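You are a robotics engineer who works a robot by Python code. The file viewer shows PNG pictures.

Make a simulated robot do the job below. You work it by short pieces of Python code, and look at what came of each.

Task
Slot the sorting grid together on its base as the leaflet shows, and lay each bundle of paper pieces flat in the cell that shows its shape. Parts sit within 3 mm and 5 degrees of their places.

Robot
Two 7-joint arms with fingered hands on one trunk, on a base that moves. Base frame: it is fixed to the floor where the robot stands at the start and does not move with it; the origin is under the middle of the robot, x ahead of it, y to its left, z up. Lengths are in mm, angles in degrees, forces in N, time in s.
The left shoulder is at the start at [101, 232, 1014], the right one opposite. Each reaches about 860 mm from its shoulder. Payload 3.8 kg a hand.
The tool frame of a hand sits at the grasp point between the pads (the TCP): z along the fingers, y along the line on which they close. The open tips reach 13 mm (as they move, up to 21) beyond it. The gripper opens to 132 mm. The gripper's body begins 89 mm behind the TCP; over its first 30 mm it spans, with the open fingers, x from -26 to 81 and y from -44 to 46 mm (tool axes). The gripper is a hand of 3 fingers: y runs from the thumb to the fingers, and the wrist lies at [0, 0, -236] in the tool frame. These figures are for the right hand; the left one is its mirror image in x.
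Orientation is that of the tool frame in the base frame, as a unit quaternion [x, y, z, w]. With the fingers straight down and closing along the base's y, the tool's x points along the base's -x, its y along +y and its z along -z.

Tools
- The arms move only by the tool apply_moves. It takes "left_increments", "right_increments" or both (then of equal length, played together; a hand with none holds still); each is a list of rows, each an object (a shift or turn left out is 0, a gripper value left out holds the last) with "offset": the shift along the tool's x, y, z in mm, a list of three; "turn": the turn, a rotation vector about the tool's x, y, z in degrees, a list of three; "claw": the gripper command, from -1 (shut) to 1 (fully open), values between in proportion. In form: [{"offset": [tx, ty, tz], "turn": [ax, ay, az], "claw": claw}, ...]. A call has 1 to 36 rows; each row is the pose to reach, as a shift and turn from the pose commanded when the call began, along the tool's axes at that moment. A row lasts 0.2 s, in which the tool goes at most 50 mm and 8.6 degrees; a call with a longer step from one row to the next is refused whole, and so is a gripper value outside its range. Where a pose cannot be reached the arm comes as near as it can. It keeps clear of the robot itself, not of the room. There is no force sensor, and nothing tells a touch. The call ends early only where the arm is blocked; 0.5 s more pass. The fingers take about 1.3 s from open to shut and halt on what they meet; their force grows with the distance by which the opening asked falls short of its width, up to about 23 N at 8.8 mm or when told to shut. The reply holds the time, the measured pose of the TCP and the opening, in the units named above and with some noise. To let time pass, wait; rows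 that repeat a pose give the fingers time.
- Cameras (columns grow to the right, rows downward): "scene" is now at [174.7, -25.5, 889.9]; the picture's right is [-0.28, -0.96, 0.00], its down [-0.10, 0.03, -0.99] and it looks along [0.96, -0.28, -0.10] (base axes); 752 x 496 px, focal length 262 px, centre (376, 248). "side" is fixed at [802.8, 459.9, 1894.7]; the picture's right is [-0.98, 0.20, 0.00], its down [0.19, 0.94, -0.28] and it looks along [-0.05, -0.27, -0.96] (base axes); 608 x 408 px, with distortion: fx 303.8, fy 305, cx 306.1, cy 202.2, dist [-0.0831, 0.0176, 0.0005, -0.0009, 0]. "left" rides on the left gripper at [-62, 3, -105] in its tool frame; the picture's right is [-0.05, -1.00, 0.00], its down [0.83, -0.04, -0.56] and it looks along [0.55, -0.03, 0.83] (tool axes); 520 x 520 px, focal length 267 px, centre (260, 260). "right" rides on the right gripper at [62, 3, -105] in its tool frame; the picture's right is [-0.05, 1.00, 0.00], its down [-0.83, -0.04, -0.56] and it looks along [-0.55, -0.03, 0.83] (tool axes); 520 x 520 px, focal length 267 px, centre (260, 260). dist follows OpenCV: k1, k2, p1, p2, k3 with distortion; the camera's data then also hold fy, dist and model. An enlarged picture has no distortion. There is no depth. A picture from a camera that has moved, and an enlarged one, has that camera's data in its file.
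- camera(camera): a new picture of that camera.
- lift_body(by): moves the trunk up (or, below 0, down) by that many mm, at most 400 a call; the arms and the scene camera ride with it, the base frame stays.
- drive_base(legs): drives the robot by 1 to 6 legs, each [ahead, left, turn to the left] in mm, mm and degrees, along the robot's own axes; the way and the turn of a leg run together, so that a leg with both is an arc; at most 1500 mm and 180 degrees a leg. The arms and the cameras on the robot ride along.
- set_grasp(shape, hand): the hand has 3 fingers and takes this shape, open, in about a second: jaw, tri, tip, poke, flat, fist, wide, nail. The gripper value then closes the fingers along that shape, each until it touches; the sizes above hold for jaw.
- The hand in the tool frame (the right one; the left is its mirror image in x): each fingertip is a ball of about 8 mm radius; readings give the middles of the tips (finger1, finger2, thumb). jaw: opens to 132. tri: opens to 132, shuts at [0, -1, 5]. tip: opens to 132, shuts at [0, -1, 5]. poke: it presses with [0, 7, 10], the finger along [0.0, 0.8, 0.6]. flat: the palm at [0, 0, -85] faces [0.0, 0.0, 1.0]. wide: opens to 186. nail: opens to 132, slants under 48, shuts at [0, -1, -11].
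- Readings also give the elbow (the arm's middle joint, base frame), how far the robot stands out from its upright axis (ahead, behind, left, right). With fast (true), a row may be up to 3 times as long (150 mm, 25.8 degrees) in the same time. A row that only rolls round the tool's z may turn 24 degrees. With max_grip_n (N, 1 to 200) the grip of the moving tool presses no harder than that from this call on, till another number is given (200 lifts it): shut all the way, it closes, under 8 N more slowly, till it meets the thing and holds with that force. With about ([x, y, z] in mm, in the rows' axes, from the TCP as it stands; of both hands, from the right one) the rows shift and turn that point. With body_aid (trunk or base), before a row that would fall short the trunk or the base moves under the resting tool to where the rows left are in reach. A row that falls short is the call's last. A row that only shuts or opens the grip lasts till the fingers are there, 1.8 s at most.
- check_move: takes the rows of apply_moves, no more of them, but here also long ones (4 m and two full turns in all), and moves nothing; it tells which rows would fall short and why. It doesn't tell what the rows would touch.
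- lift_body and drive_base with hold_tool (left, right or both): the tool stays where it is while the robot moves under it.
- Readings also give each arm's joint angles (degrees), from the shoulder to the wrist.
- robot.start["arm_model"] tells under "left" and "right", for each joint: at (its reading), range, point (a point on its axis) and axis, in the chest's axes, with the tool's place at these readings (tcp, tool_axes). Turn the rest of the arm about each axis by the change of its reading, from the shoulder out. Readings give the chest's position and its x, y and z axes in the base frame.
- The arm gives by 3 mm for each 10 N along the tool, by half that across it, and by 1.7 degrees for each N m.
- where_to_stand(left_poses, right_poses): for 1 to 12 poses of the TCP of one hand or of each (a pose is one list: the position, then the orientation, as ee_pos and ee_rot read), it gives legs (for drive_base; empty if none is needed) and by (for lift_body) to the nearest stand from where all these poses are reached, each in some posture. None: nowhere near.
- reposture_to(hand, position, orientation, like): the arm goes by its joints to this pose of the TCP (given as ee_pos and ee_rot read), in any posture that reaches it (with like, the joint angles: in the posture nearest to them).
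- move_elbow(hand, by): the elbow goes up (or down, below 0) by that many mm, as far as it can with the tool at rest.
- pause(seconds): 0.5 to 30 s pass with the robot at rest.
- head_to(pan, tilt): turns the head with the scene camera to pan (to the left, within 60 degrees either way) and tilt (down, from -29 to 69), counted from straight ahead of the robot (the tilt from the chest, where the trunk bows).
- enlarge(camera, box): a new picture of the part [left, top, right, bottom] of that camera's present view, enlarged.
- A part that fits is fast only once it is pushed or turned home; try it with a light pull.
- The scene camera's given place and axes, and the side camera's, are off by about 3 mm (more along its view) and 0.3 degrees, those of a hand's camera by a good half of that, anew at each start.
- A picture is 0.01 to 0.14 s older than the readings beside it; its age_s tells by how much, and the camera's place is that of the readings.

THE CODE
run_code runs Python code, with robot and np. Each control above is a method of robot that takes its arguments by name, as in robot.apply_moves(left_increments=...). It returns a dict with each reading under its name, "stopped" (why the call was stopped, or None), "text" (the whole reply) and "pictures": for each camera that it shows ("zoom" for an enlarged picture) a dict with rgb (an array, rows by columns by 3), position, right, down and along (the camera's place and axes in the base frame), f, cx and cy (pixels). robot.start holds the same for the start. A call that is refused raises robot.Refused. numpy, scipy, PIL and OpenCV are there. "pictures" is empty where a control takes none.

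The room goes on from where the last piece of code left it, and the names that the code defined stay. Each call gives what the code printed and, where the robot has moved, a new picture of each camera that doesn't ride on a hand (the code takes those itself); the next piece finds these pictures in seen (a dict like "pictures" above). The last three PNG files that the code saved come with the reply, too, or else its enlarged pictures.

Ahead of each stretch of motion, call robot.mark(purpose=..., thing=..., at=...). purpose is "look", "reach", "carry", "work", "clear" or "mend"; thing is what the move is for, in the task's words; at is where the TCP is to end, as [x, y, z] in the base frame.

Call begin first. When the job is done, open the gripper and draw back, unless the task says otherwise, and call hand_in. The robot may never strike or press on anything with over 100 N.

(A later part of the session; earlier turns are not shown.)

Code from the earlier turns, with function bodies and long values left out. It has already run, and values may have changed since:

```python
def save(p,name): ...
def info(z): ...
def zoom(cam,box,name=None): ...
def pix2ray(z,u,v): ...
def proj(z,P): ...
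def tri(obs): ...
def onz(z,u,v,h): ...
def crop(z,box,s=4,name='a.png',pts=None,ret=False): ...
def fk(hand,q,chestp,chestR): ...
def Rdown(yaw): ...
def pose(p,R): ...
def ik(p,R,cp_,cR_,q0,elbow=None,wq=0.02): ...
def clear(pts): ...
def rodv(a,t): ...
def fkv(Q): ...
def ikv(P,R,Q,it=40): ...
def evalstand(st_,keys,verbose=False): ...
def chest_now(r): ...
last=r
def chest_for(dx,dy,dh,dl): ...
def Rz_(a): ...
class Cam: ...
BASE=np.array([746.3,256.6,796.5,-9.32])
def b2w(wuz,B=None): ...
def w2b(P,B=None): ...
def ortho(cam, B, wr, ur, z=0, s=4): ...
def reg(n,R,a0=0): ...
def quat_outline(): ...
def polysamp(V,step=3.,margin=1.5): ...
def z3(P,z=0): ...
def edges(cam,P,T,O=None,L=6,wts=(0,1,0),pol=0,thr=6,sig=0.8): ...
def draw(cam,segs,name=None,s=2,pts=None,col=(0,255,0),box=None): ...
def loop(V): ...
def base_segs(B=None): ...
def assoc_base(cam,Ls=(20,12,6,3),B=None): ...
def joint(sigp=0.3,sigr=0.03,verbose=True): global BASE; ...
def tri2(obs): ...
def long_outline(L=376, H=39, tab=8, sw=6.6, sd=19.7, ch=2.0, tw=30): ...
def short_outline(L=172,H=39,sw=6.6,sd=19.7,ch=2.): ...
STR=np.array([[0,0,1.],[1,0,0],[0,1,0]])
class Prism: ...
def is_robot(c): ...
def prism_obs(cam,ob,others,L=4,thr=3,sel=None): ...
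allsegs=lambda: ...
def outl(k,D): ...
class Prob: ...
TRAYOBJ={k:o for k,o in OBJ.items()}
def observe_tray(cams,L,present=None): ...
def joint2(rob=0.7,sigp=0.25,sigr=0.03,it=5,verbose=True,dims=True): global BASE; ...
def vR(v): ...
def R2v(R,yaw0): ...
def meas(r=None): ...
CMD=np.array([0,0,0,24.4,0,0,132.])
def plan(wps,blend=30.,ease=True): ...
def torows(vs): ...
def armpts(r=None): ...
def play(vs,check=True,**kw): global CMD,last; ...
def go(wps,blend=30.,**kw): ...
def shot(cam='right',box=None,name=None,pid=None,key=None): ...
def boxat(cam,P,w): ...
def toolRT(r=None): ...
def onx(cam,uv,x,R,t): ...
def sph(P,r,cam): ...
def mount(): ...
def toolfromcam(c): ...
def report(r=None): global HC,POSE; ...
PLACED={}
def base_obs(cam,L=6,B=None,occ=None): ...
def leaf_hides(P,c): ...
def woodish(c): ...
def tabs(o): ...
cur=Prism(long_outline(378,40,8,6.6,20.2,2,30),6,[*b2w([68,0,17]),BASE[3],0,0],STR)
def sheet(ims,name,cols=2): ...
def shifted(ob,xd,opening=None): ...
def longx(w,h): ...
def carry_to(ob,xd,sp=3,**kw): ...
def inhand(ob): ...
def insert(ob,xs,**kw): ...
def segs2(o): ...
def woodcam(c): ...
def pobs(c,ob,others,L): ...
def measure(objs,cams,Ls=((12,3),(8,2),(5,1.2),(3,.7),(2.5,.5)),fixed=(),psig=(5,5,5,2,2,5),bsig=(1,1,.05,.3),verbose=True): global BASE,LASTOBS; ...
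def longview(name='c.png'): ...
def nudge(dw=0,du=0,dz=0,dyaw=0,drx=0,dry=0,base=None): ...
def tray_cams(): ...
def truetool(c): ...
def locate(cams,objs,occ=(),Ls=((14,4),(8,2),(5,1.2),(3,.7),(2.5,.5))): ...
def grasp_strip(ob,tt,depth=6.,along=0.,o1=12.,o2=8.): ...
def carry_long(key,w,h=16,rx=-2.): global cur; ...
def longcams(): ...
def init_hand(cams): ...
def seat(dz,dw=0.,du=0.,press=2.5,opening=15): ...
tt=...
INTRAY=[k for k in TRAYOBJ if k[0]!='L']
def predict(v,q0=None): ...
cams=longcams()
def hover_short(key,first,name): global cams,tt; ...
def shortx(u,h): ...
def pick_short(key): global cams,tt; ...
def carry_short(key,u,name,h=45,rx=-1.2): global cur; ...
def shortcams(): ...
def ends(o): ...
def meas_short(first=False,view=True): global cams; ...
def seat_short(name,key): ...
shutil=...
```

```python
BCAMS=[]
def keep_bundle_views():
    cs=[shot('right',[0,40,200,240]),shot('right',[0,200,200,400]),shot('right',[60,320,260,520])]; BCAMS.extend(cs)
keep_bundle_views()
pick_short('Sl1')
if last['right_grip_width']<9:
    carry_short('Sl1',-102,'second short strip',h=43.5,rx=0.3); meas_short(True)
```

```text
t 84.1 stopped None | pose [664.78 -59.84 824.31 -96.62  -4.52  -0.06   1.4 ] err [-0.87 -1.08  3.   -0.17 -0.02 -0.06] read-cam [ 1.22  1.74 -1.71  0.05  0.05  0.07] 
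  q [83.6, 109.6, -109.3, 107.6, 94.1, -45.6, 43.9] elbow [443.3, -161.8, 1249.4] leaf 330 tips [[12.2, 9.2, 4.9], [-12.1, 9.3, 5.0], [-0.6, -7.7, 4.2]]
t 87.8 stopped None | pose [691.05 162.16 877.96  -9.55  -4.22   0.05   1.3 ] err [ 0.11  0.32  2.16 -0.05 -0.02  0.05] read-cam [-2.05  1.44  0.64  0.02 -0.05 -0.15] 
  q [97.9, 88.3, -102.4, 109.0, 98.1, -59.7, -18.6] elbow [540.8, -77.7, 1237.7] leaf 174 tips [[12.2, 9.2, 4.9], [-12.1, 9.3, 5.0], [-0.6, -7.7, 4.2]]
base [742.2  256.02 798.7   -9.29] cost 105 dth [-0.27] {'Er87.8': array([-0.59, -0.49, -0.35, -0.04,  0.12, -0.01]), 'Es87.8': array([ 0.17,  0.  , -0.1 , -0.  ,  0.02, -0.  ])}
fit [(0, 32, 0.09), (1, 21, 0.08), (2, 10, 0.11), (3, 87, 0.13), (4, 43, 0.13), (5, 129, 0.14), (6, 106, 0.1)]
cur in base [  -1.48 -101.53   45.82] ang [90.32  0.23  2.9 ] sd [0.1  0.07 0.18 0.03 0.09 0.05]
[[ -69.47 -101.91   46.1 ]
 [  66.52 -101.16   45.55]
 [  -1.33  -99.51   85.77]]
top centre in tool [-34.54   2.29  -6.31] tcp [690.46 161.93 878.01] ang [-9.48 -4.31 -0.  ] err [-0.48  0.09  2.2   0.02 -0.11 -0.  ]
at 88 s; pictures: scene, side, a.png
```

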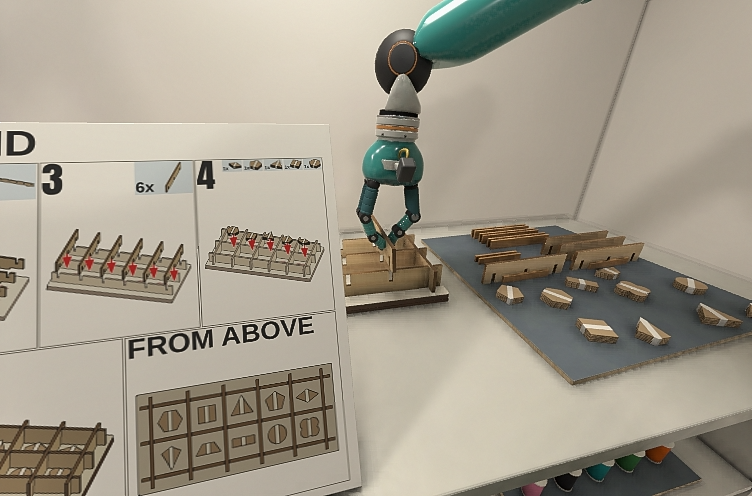

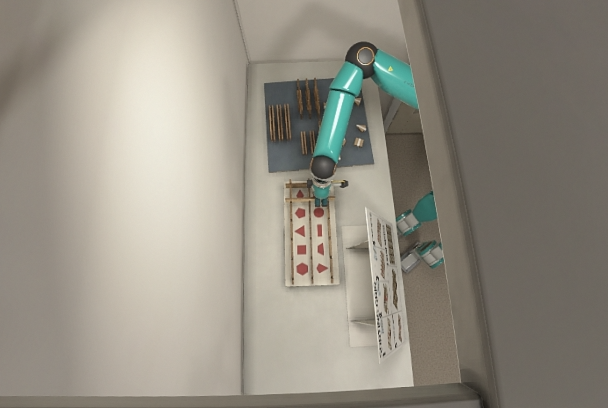

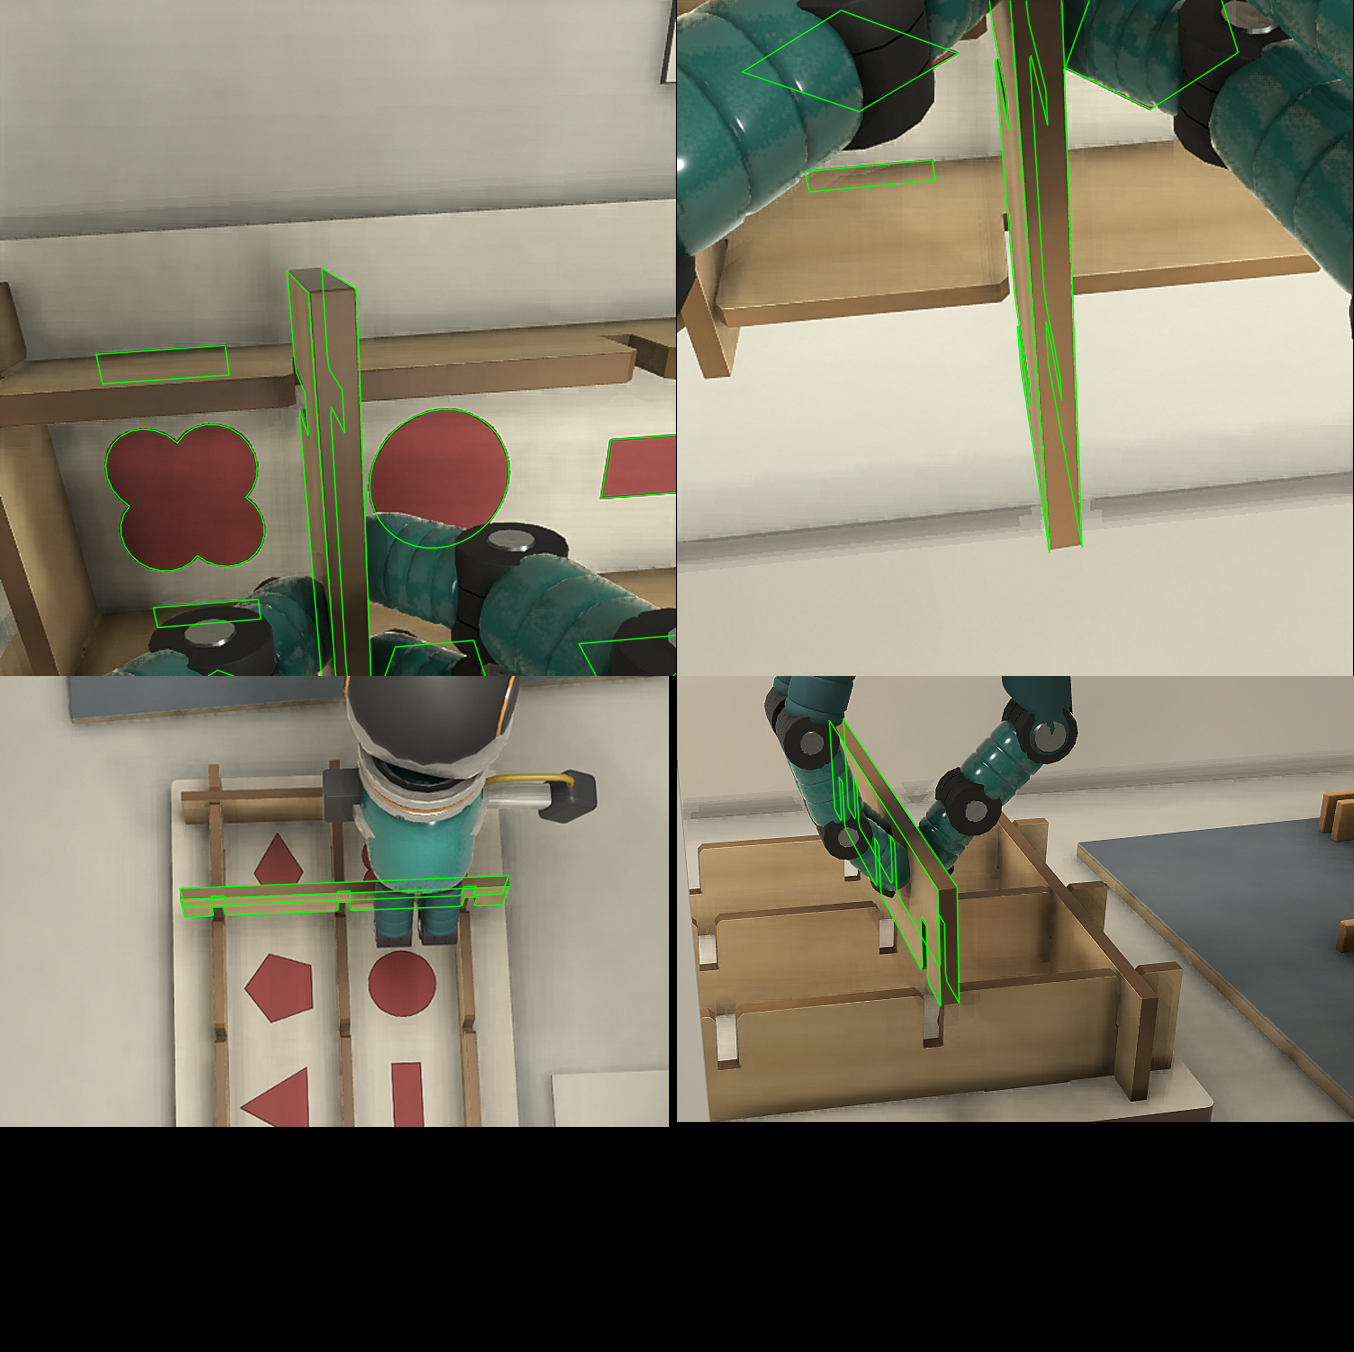

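```python
def mesh_and_seat(u,name,key):
    h0=w2b(cur.x[:3])[2]
    insert(cur,[shortx(u,h) for h in (h0-2,41,37,32,27,23.5,21,19,17,15,13.5)])
    meas_short(view=True)
    if ends(cur)[:2,2].max()>16: print('NOT MESHED'); return False
    return seat_short(name,key)
if mesh_and_seat(-102,'second short strip','S-102'):
    shutil.copy('a.png','b.png')
    hover_short('Sl0',nudge(0,0,48),'third short strip'); keep_bundle_views()
```

```text
t 90.1 stopped None | pose [690.75 159.86 845.85 -10.02  -6.79  -0.02   1.4 ] err [-1.23  0.06  2.52 -0.2   0.31  0.18] read-cam [ 1.05  0.84 -0.05  0.14  0.    0.03] 
  q [93.1, 87.7, -102.8, 108.2, 96.2, -53.0, -19.1] elbow [538.8, -78.5, 1228.8] leaf 172 tips [[12.2, 9.2, 4.9], [-12.1, 9.3, 5.0], [-0.6, -7.7, 4.2]]
base [742.19 256.01 798.71  -9.31] cost 141 dth [-0.26] {'Er90.1': array([ 0.  , -0.14,  0.72, -0.08,  0.06, -0.02]), 'Es90.1': array([ 0.13, -0.03, -0.11, -0.  ,  0.01, -0.  ])}
fit [(0, 33, 0.22), (1, 19, 0.14), (2, 12, 0.19), (3, 69, 0.19), (4, 38, 0.19), (5, 127, 0.18), (6, 80, 0.17)]
cur in base [  -0.11 -102.08   13.45] ang [89.8  -0.29 -0.03] sd [0.1  0.07 0.18 0.03 0.1  0.06]
[[ -68.11 -101.85   13.11]
 [  67.89 -102.32   13.79]
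 [  -0.31 -102.1    53.45]]
top centre in tool [-34.49   2.14  -6.62] tcp [691.2  159.95 845.27] ang [-9.97 -6.82 -0.11] err [-0.78  0.16  1.94 -0.15  0.28  0.1 ]
t 92.6 stopped None | pose [692.28 160.75 831.85  -9.86  -6.84  -0.2   14.5 ] err [ 0.21  0.92  2.67 -0.04  0.27  0.01] read-cam [-1.38  0.25 -0.25 -0.15 -0.08  0.11] 
  q [91.5, 86.4, -103.0, 107.3, 95.2, -51.3, -18.8] elbow [543.1, -77.4, 1223.5] leaf 169 tips [[12.4, 15.1, 4.6], [-11.6, 14.6, 5.0], [0.4, -17.2, 3.9]]
base [742.19 256.03 798.71  -9.29] cost 154 dth [-0.22] {'Er92.6': array([-0.52, -0.51,  0.54,  0.  , -0.09,  0.13]), 'Es92.6': array([ 0.14,  0.05, -0.03, -0.  ,  0.01, -0.02])}
fit [(0, 47, 0.27), (1, 27, 0.39), (2, 16, 0.25), (3, 62, 0.22), (4, 31, 0.48), (5, 112, 0.23), (6, 91, 0.25)]
cur in base [   0.48 -101.9    -0.05] ang [89.72  0.1   0.15] sd [0.11 0.07 0.18 0.03 0.1  0.06]
[[ -67.52 -101.57    0.06]
 [  68.48 -102.24   -0.16]
 [   0.55 -101.8    39.95]]
top centre in tool [-34.59   2.19  -7.31] tcp [692.02 160.2  831.03] ang [-10.01  -6.83  -0.17] err [-0.05  0.37  1.85 -0.19  0.27  0.03]
t 96.2 stopped None | pose [628.79 -56.2  846.12 -96.12  -4.54   0.02  12.4 ] err [-0.13 -0.93  2.28  0.12 -0.04  0.02] read-cam [ 0.41  0.7  -0.82  0.2  -0.09 -0.03] 
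  q [82.0, 116.8, -105.6, 117.1, 90.4, -47.8, 47.1] elbow [407.6, -176.6, 1265.7] leaf 323 tips [[12.4, 15.1, 4.6], [-12.3, 13.5, 4.7], [0.2, -15.4, 4.0]]
located 368 pts; tcp [629.37 -55.46 845.93 -96.07  -4.28   0.09] err [ 0.45 -0.18  2.09  0.17  0.22  0.09] vs reading [0.17 0.04 0.63] sd [0.15 0.47 0.26]
at 96 s; pictures: scene, side, b.png, a.png
```

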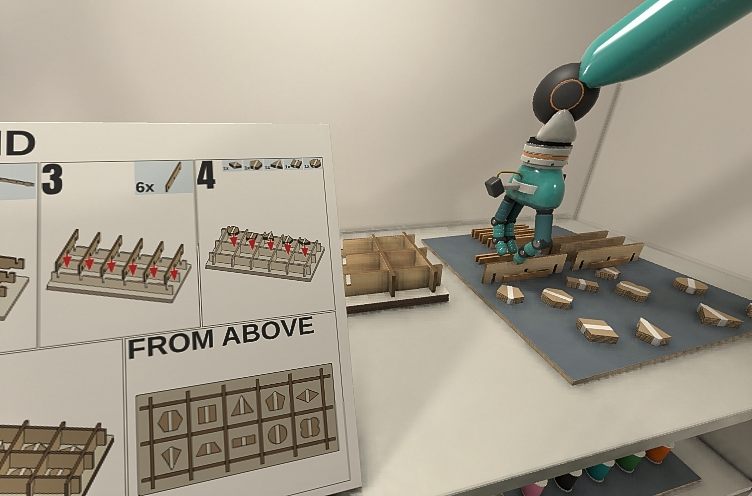

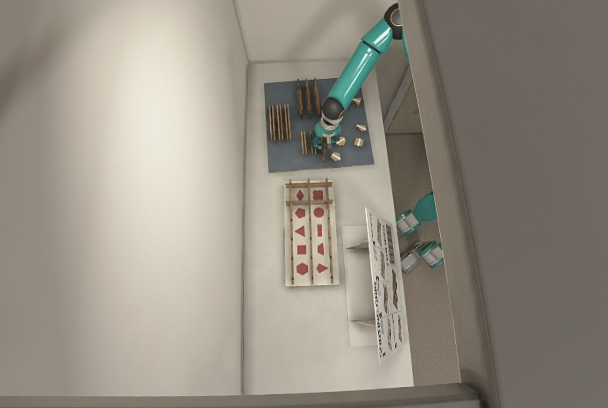

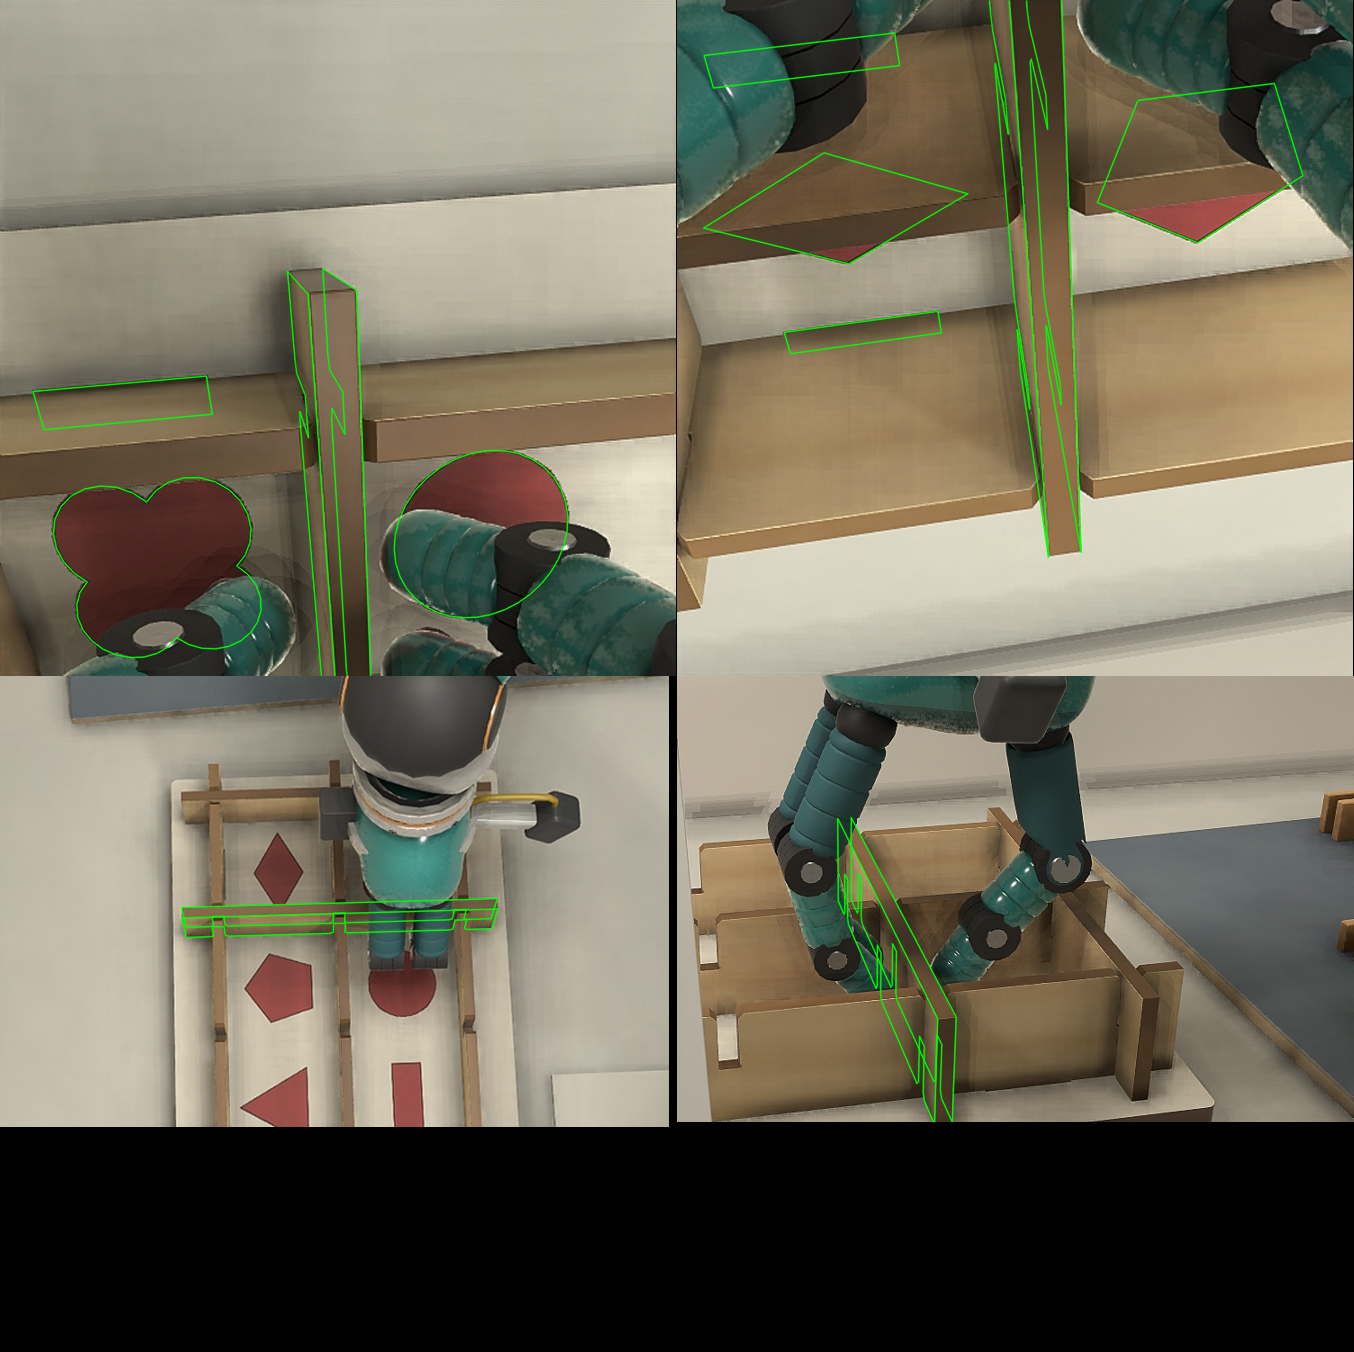

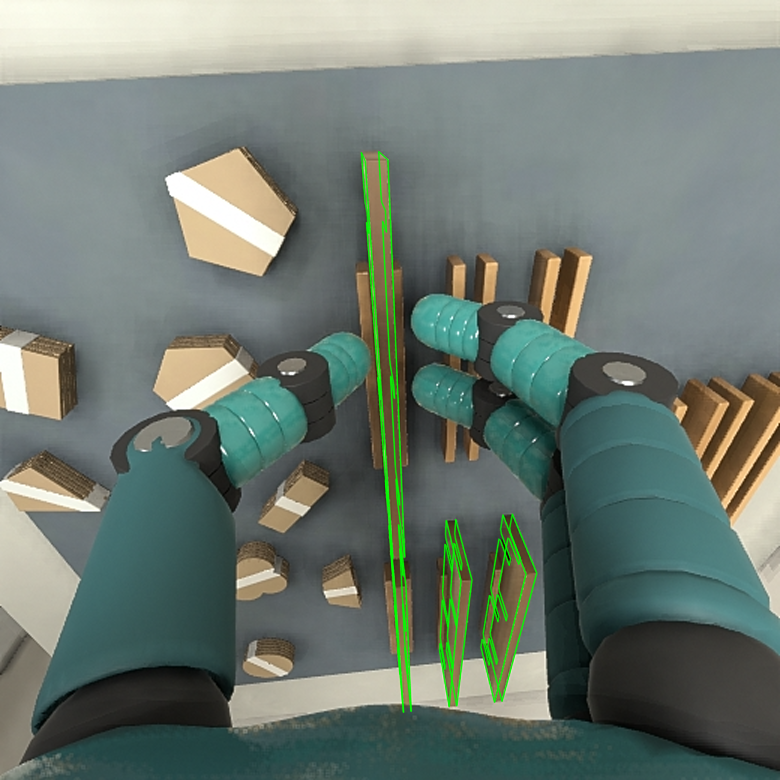

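```python
pick_short('Sl0')
if last['right_grip_width']<9:
    carry_short('Sl0',-34,'third short strip',h=43.5,rx=-1.0); meas_short(True)
```

```text
t 98.7 stopped None | pose [627.64 -55.88 822.71 -96.67  -4.57   0.03   2.  ] err [-1.03  0.01  1.96 -0.26 -0.07  0.03] read-cam [ 0.86  1.38 -1.31  0.1  -0.05  0.15] 
  q [79.7, 113.9, -107.2, 115.8, 88.3, -43.9, 49.6] elbow [421.5, -171.8, 1258.6] leaf 321 tips [[12.3, 8.9, 5.2], [-12.0, 8.7, 4.6], [-0.9, -8.5, 3.8]]
t 102.3 stopped None | pose [702.7  229.13 876.05  -9.13  -5.59  -0.18   2.  ] err [-0.3   1.24  0.94  0.33 -0.09 -0.18] read-cam [ 1.    0.67 -0.95 -0.05  0.06  0.05] 
  q [91.4, 78.4, -91.4, 103.8, 95.6, -63.2, -12.9] elbow [568.4, -38.5, 1218.2] leaf 144 tips [[12.3, 8.9, 5.2], [-12.2, 10.2, 5.1], [-0.1, -6.5, 2.4]]
base [742.32 256.13 798.71  -9.31] cost 123 dth [-0.26] {'Er102.3': array([-0.16, -0.66,  0.66, -0.04, -0.02,  0.07]), 'Es102.3': array([ 0.  ,  0.01, -0.  , -0.  ,  0.  ,  0.  ])}
fit [(0, 47, 0.15), (1, 29, 0.18), (2, 13, 0.13), (3, 83, 0.15), (4, 39, 0.15), (5, 131, 0.13)]
cur in base [ -1.89 -31.09  42.4 ] ang [90.81  2.93 -0.47] sd [0.11 0.08 0.27 0.03 0.16 0.05]
[[-69.79 -32.05  45.87]
 [ 66.02 -30.12  38.93]
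 [  0.16 -31.38  82.35]]
top centre in tool [-35.03   2.27  -5.58] tcp [702.57 229.05 875.16] ang [-9.2  -5.62 -0.21] err [-0.43  1.17  0.04  0.26 -0.12 -0.21]
at 102 s; pictures: scene, side, a.png
```

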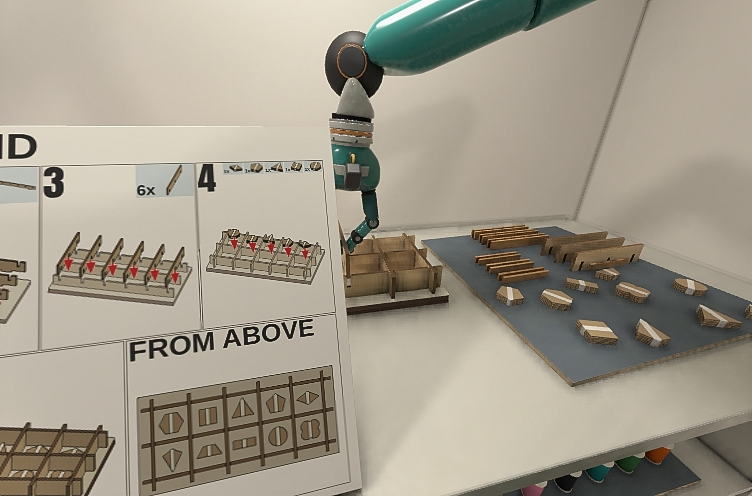

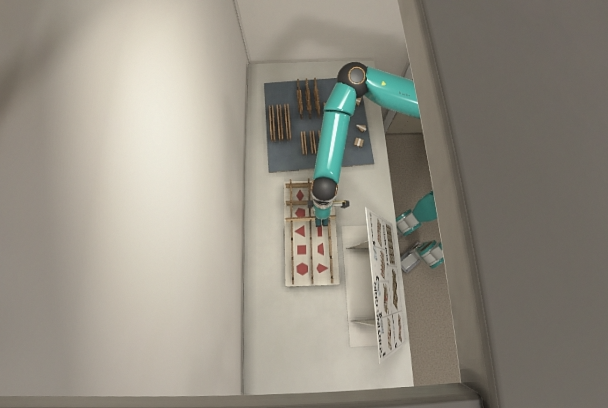

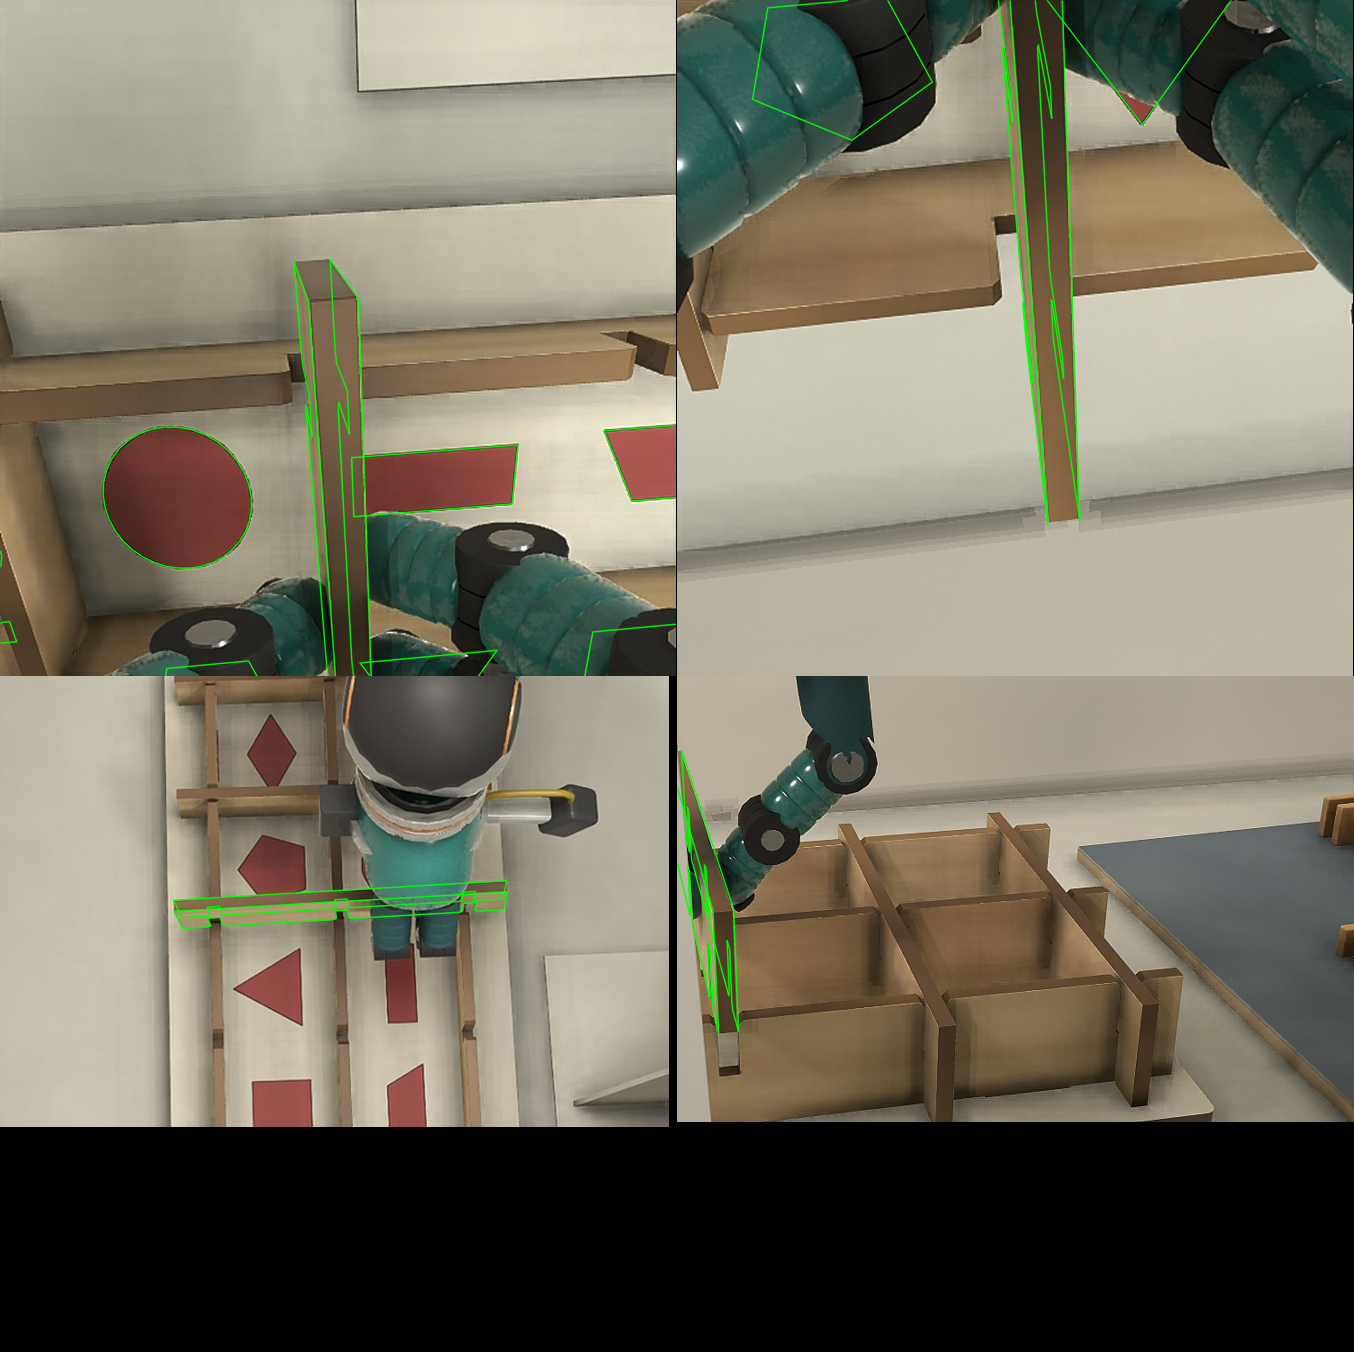

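```python
v=shifted(cur,shortx(-34,42.5)); play([(CMD+v)/2+[0,0,0.5,0,0,0,0],v]); cur.x=shortx(-34,42.5)
meas_short()
```

```text
t 103.0 stopped None | pose [702.38 226.12 875.34 -10.21  -5.07  -2.85   1.8 ] err [-0.42  0.43  1.8  -0.09  0.    0.09] read-cam [-1.08  0.08 -1.24  0.1  -0.02 -0.15] 
  q [91.7, 79.0, -92.0, 106.3, 91.5, -62.7, -8.5] elbow [567.0, -44.3, 1217.2] leaf 135 tips [[12.3, 8.9, 5.2], [-12.4, 9.3, 5.0], [0.2, -7.7, 2.8]]
base [742.33 256.14 798.72  -9.31] cost 114 dth [-0.23] {'Er103.0': array([-0.11, -0.53,  0.71, -0.09,  0.09,  0.03]), 'Es103.0': array([ 0.08,  0.01,  0.03,  0.  ,  0.01, -0.  ])}
fit [(0, 47, 0.17), (1, 26, 0.19), (2, 13, 0.22), (3, 78, 0.18), (4, 39, 0.15), (5, 127, 0.13), (6, 10, 0.1)]
cur in base [ -0.41 -34.98  42.68] ang [89.44  1.47 -0.06] sd [0.11 0.08 0.25 0.03 0.14 0.05]
[[-68.39 -34.32  44.43]
 [ 67.56 -35.64  40.94]
 [  0.61 -35.03  82.67]]
top centre in tool [-35.3    1.97  -4.86] tcp [702.56 226.24 874.56] ang [-10.19  -5.16  -2.95] err [-0.23  0.55  1.03 -0.07 -0.08 -0.01]
at 103 s; pictures: scene, side, a.png
```

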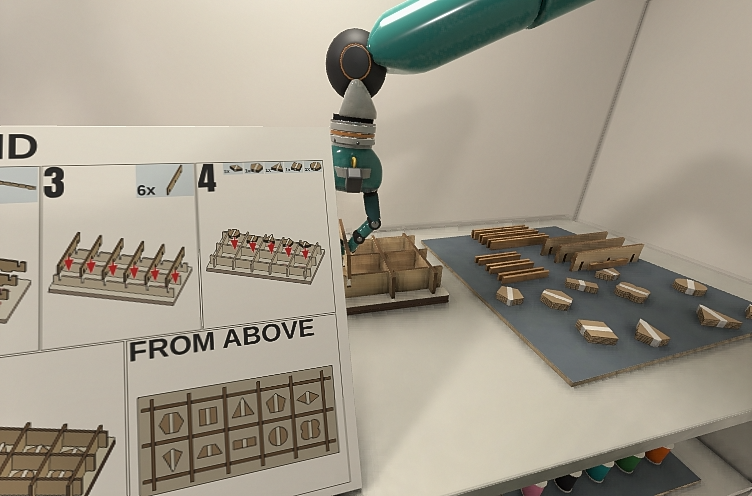

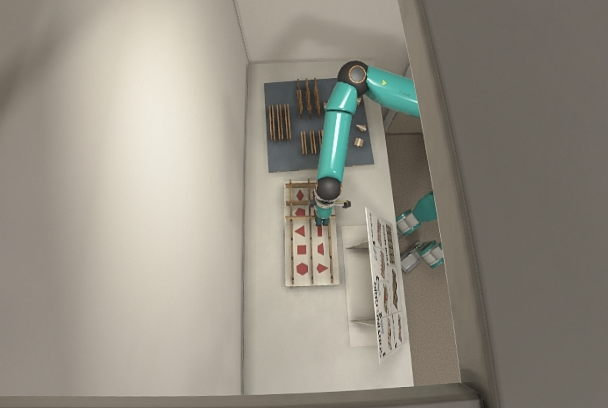

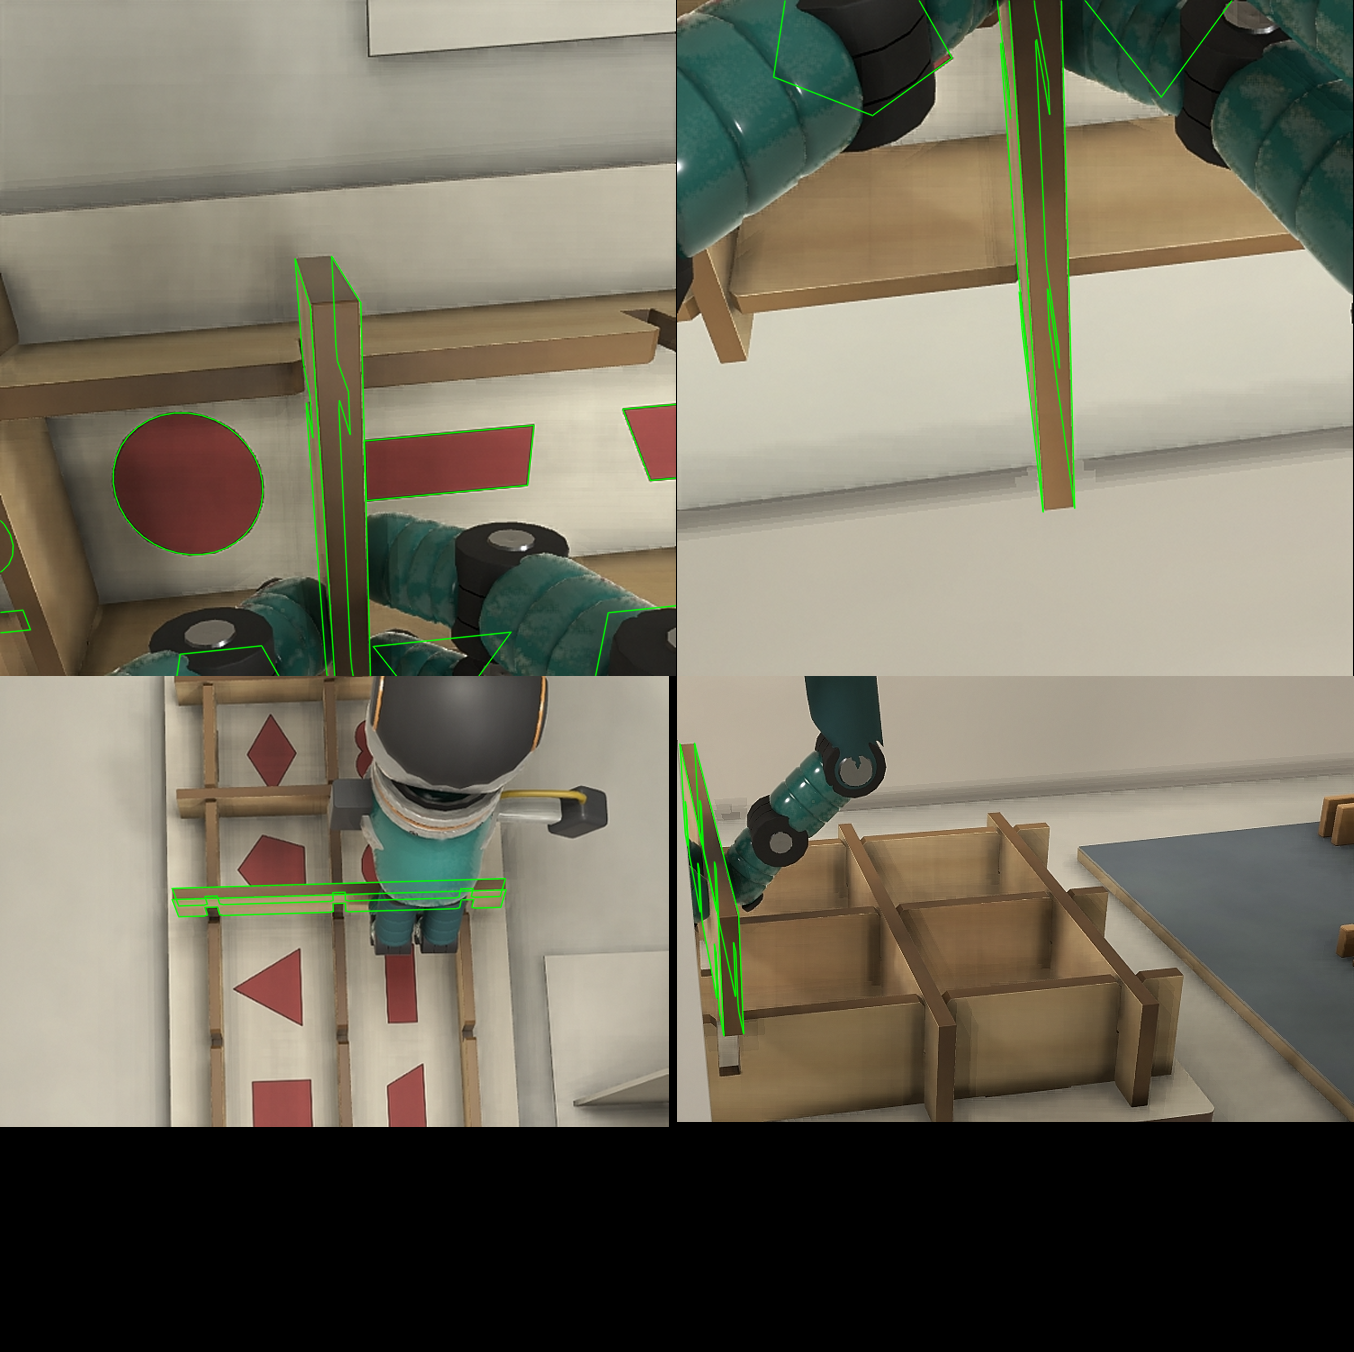

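```python
xs=[shortx(-34,h) for h in (40.5,35,28,23.5,21,18.5,16,13.5)]
for i,x_ in enumerate(xs): x_[4]=[-0.3,-0.7,-1.1,-1.4,-1.5,-1.5,-1.5,-1.5][i]
insert(cur,xs); cur.x[4]=0
meas_short()
```

```text
t 104.9 stopped None | pose [701.51 226.68 845.63  -9.28  -4.95  -5.64   1.8 ] err [-0.22  0.11  3.07  0.15  0.08  0.27] read-cam [ 0.69  0.02 -0.03 -0.03  0.01  0.06] 
  q [88.9, 77.5, -93.3, 107.7, 84.4, -59.4, -4.6] elbow [570.8, -38.9, 1206.3] leaf 112 tips [[12.3, 8.9, 5.2], [-12.4, 9.3, 5.0], [0.1, -7.0, 3.3]]
base [742.32 256.12 798.72  -9.32] cost 115 dth [-0.28] {'Er104.9': array([-0.46, -0.41,  0.48,  0.1 ,  0.02, -0.05]), 'Es104.9': array([ 0.14, -0.02,  0.01,  0.  ,  0.01, -0.  ])}
fit [(0, 37, 0.17), (1, 19, 0.22), (2, 14, 0.12), (3, 63, 0.17), (4, 33, 0.16), (5, 120, 0.19), (6, 5, 0.08)]
cur in base [ -0.34 -34.73  14.6 ] ang [90.01 -1.26 -0.03] sd [0.12 0.07 0.26 0.03 0.15 0.05]
[[-68.32 -34.74  13.11]
 [ 67.65 -34.72  16.1 ]
 [ -1.21 -34.75  54.59]]
top centre in tool [-35.16   1.78  -4.97] tcp [701.25 226.37 844.84] ang [-9.22 -4.94 -5.54] err [-0.48 -0.19  2.27  0.21  0.09  0.37]
at 105 s; pictures: scene, side, a.png
```

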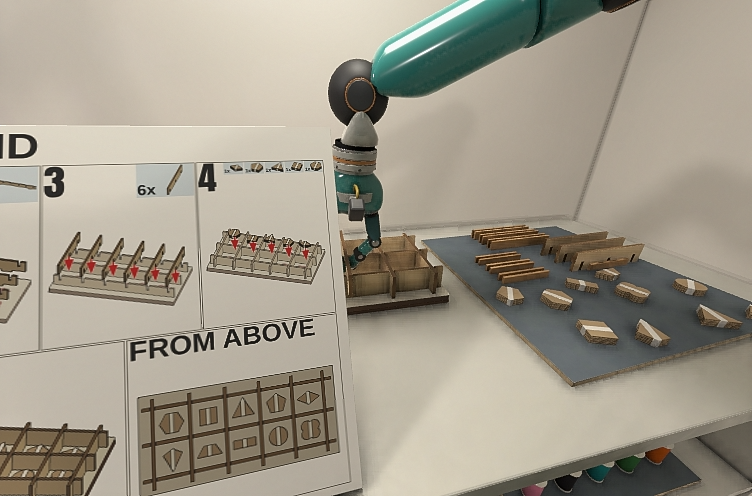

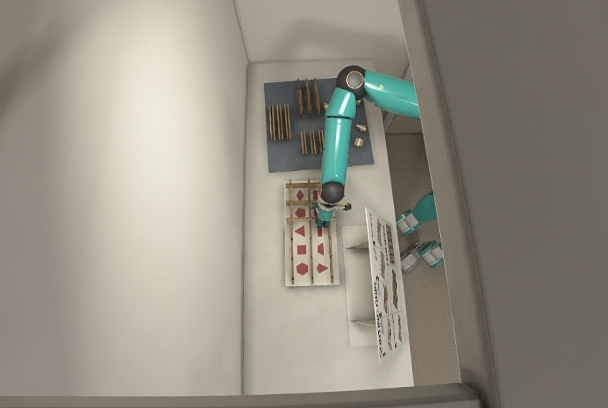

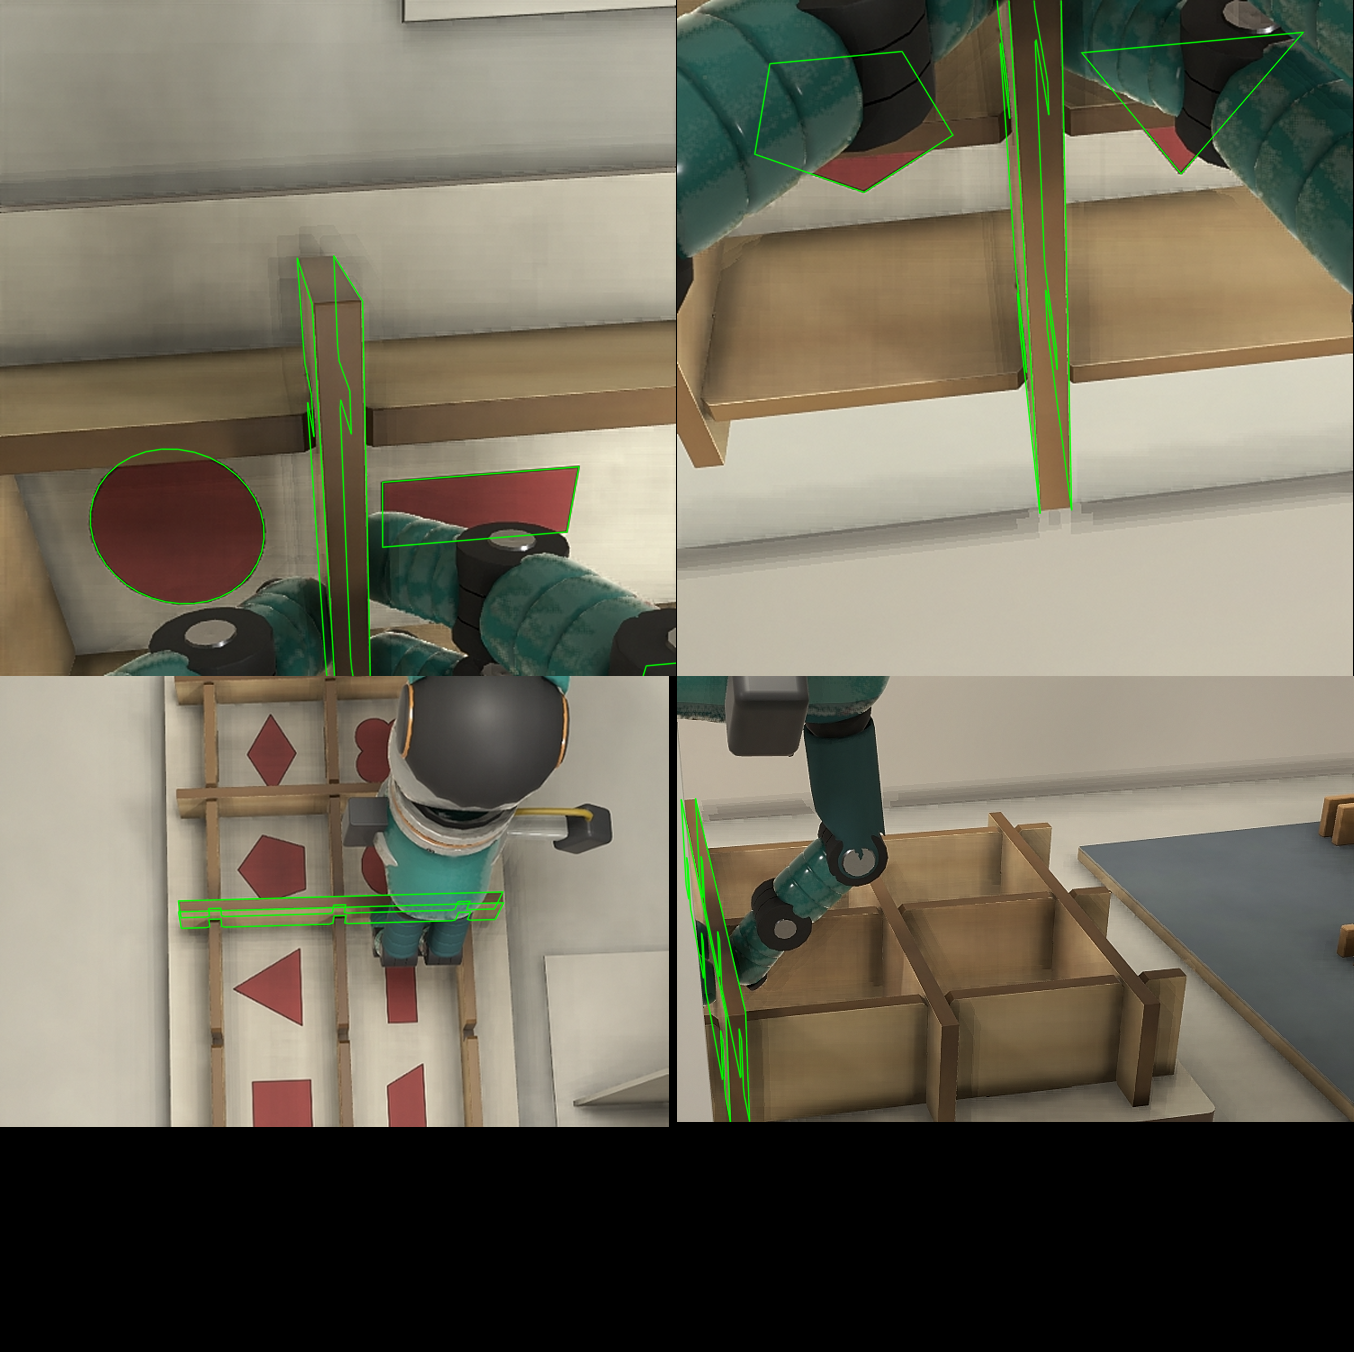

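```python
def seat_short(name,key):
    p=w2b(cur.x[:3]); u=min((-170,-102,-34,34,102,170),key=lambda a:abs(a-p[1]))
    robot.mark(purpose='work',thing=name+', pressed home',at=[float(CMD[0]),float(CMD[1]),832])
    dz=p[2]; hs=[dz*.75,dz*.45,dz*.15,-0.8,-2.5,-2.5,-0.7]; vs=[]
    for i,h in enumerate(hs):
        x_=shortx(u,h); x_[3]=cur.x[3]; x_[5]=cur.x[5]; f=min(1,(i+1)/2)*.8; x_[:2]=cur.x[:2]+(x_[:2]-cur.x[:2])*f; x_[4]=cur.x[4]*(1-f/.8); vs.append(shifted(cur,x_))
    f=vs[-1].copy(); f[6]=15
    play(vs+[f]); cur.x=shortx(u,0); meas_short(); PLACED[key]=cur
    return np.abs(ends(cur)[:2,2]).max()<1.0
if seat_short('third short strip','S-34'):
    shutil.copy('a.png','b.png')
    hover_short('Sr2',nudge(0,0,48),'fourth short strip'); keep_bundle_views()
```

```text
t 107.4 stopped None | pose [701.86 227.26 830.23  -9.3   -5.09  -4.59  15.3 ] err [-0.87  0.26  2.21  0.19 -0.07  0.07] read-cam [ 0.84  1.34 -0.63 -0.01 -0.11  0.06] 
  q [87.1, 76.1, -93.3, 105.5, 84.8, -58.0, -5.8] elbow [571.3, -35.4, 1196.9] leaf 113 tips [[11.9, 15.5, 4.4], [-11.7, 15.0, 4.7], [-0.9, -17.2, 3.8]]
base [742.31 256.12 798.73  -9.31] cost 109 dth [-0.24] {'Er107.4': array([-0.37,  0.36,  1.14,  0.02,  0.01,  0.02]), 'Es107.4': array([ 0.  ,  0.03, -0.01, -0.  ,  0.  ,  0.  ])}
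fit [(0, 51, 0.19), (1, 26, 0.42), (2, 18, 0.16), (3, 59, 0.48), (4, 26, 0.42), (5, 110, 0.13)]
cur in base [  0.36 -34.22   0.11] ang [90.04  0.08 -0.07] sd [0.13 0.08 0.26 0.03 0.16 0.06]
[[-67.64 -34.27   0.21]
 [ 68.36 -34.18   0.02]
 [  0.41 -34.27  40.11]]
top centre in tool [-35.35   1.8   -6.41] tcp [702.73 226.78 829.5 ] ang [-9.31 -5.11 -4.56] err [ 0.   -0.22  1.48  0.18 -0.09  0.09]
t 111.0 stopped None | pose [ 678.64 -264.34  847.04  -95.98   -4.6     0.01   13.6 ] err [-0.01 -2.28  3.24  0.26 -0.1   0.01] read-cam [ 0.56  2.34 -0.74 -0.02 -0.04 -0.17] 
  q [73.4, 111.6, -112.7, 73.3, 133.0, -47.2, -11.3] elbow [432.0, -168.8, 1246.4] leaf 358 tips [[12.4, 13.6, 4.3], [-11.6, 14.0, 5.2], [0.1, -16.6, 3.8]]
located 520 pts; tcp [ 679.81 -263.06  846.38  -96.     -4.44   -0.11] err [ 1.16 -0.99  2.58  0.24  0.06 -0.11] vs reading [ 0.61 -1.06  0.08] sd [0.14 0.17 0.07]
at 111 s; pictures: scene, side, b.png, a.png
```

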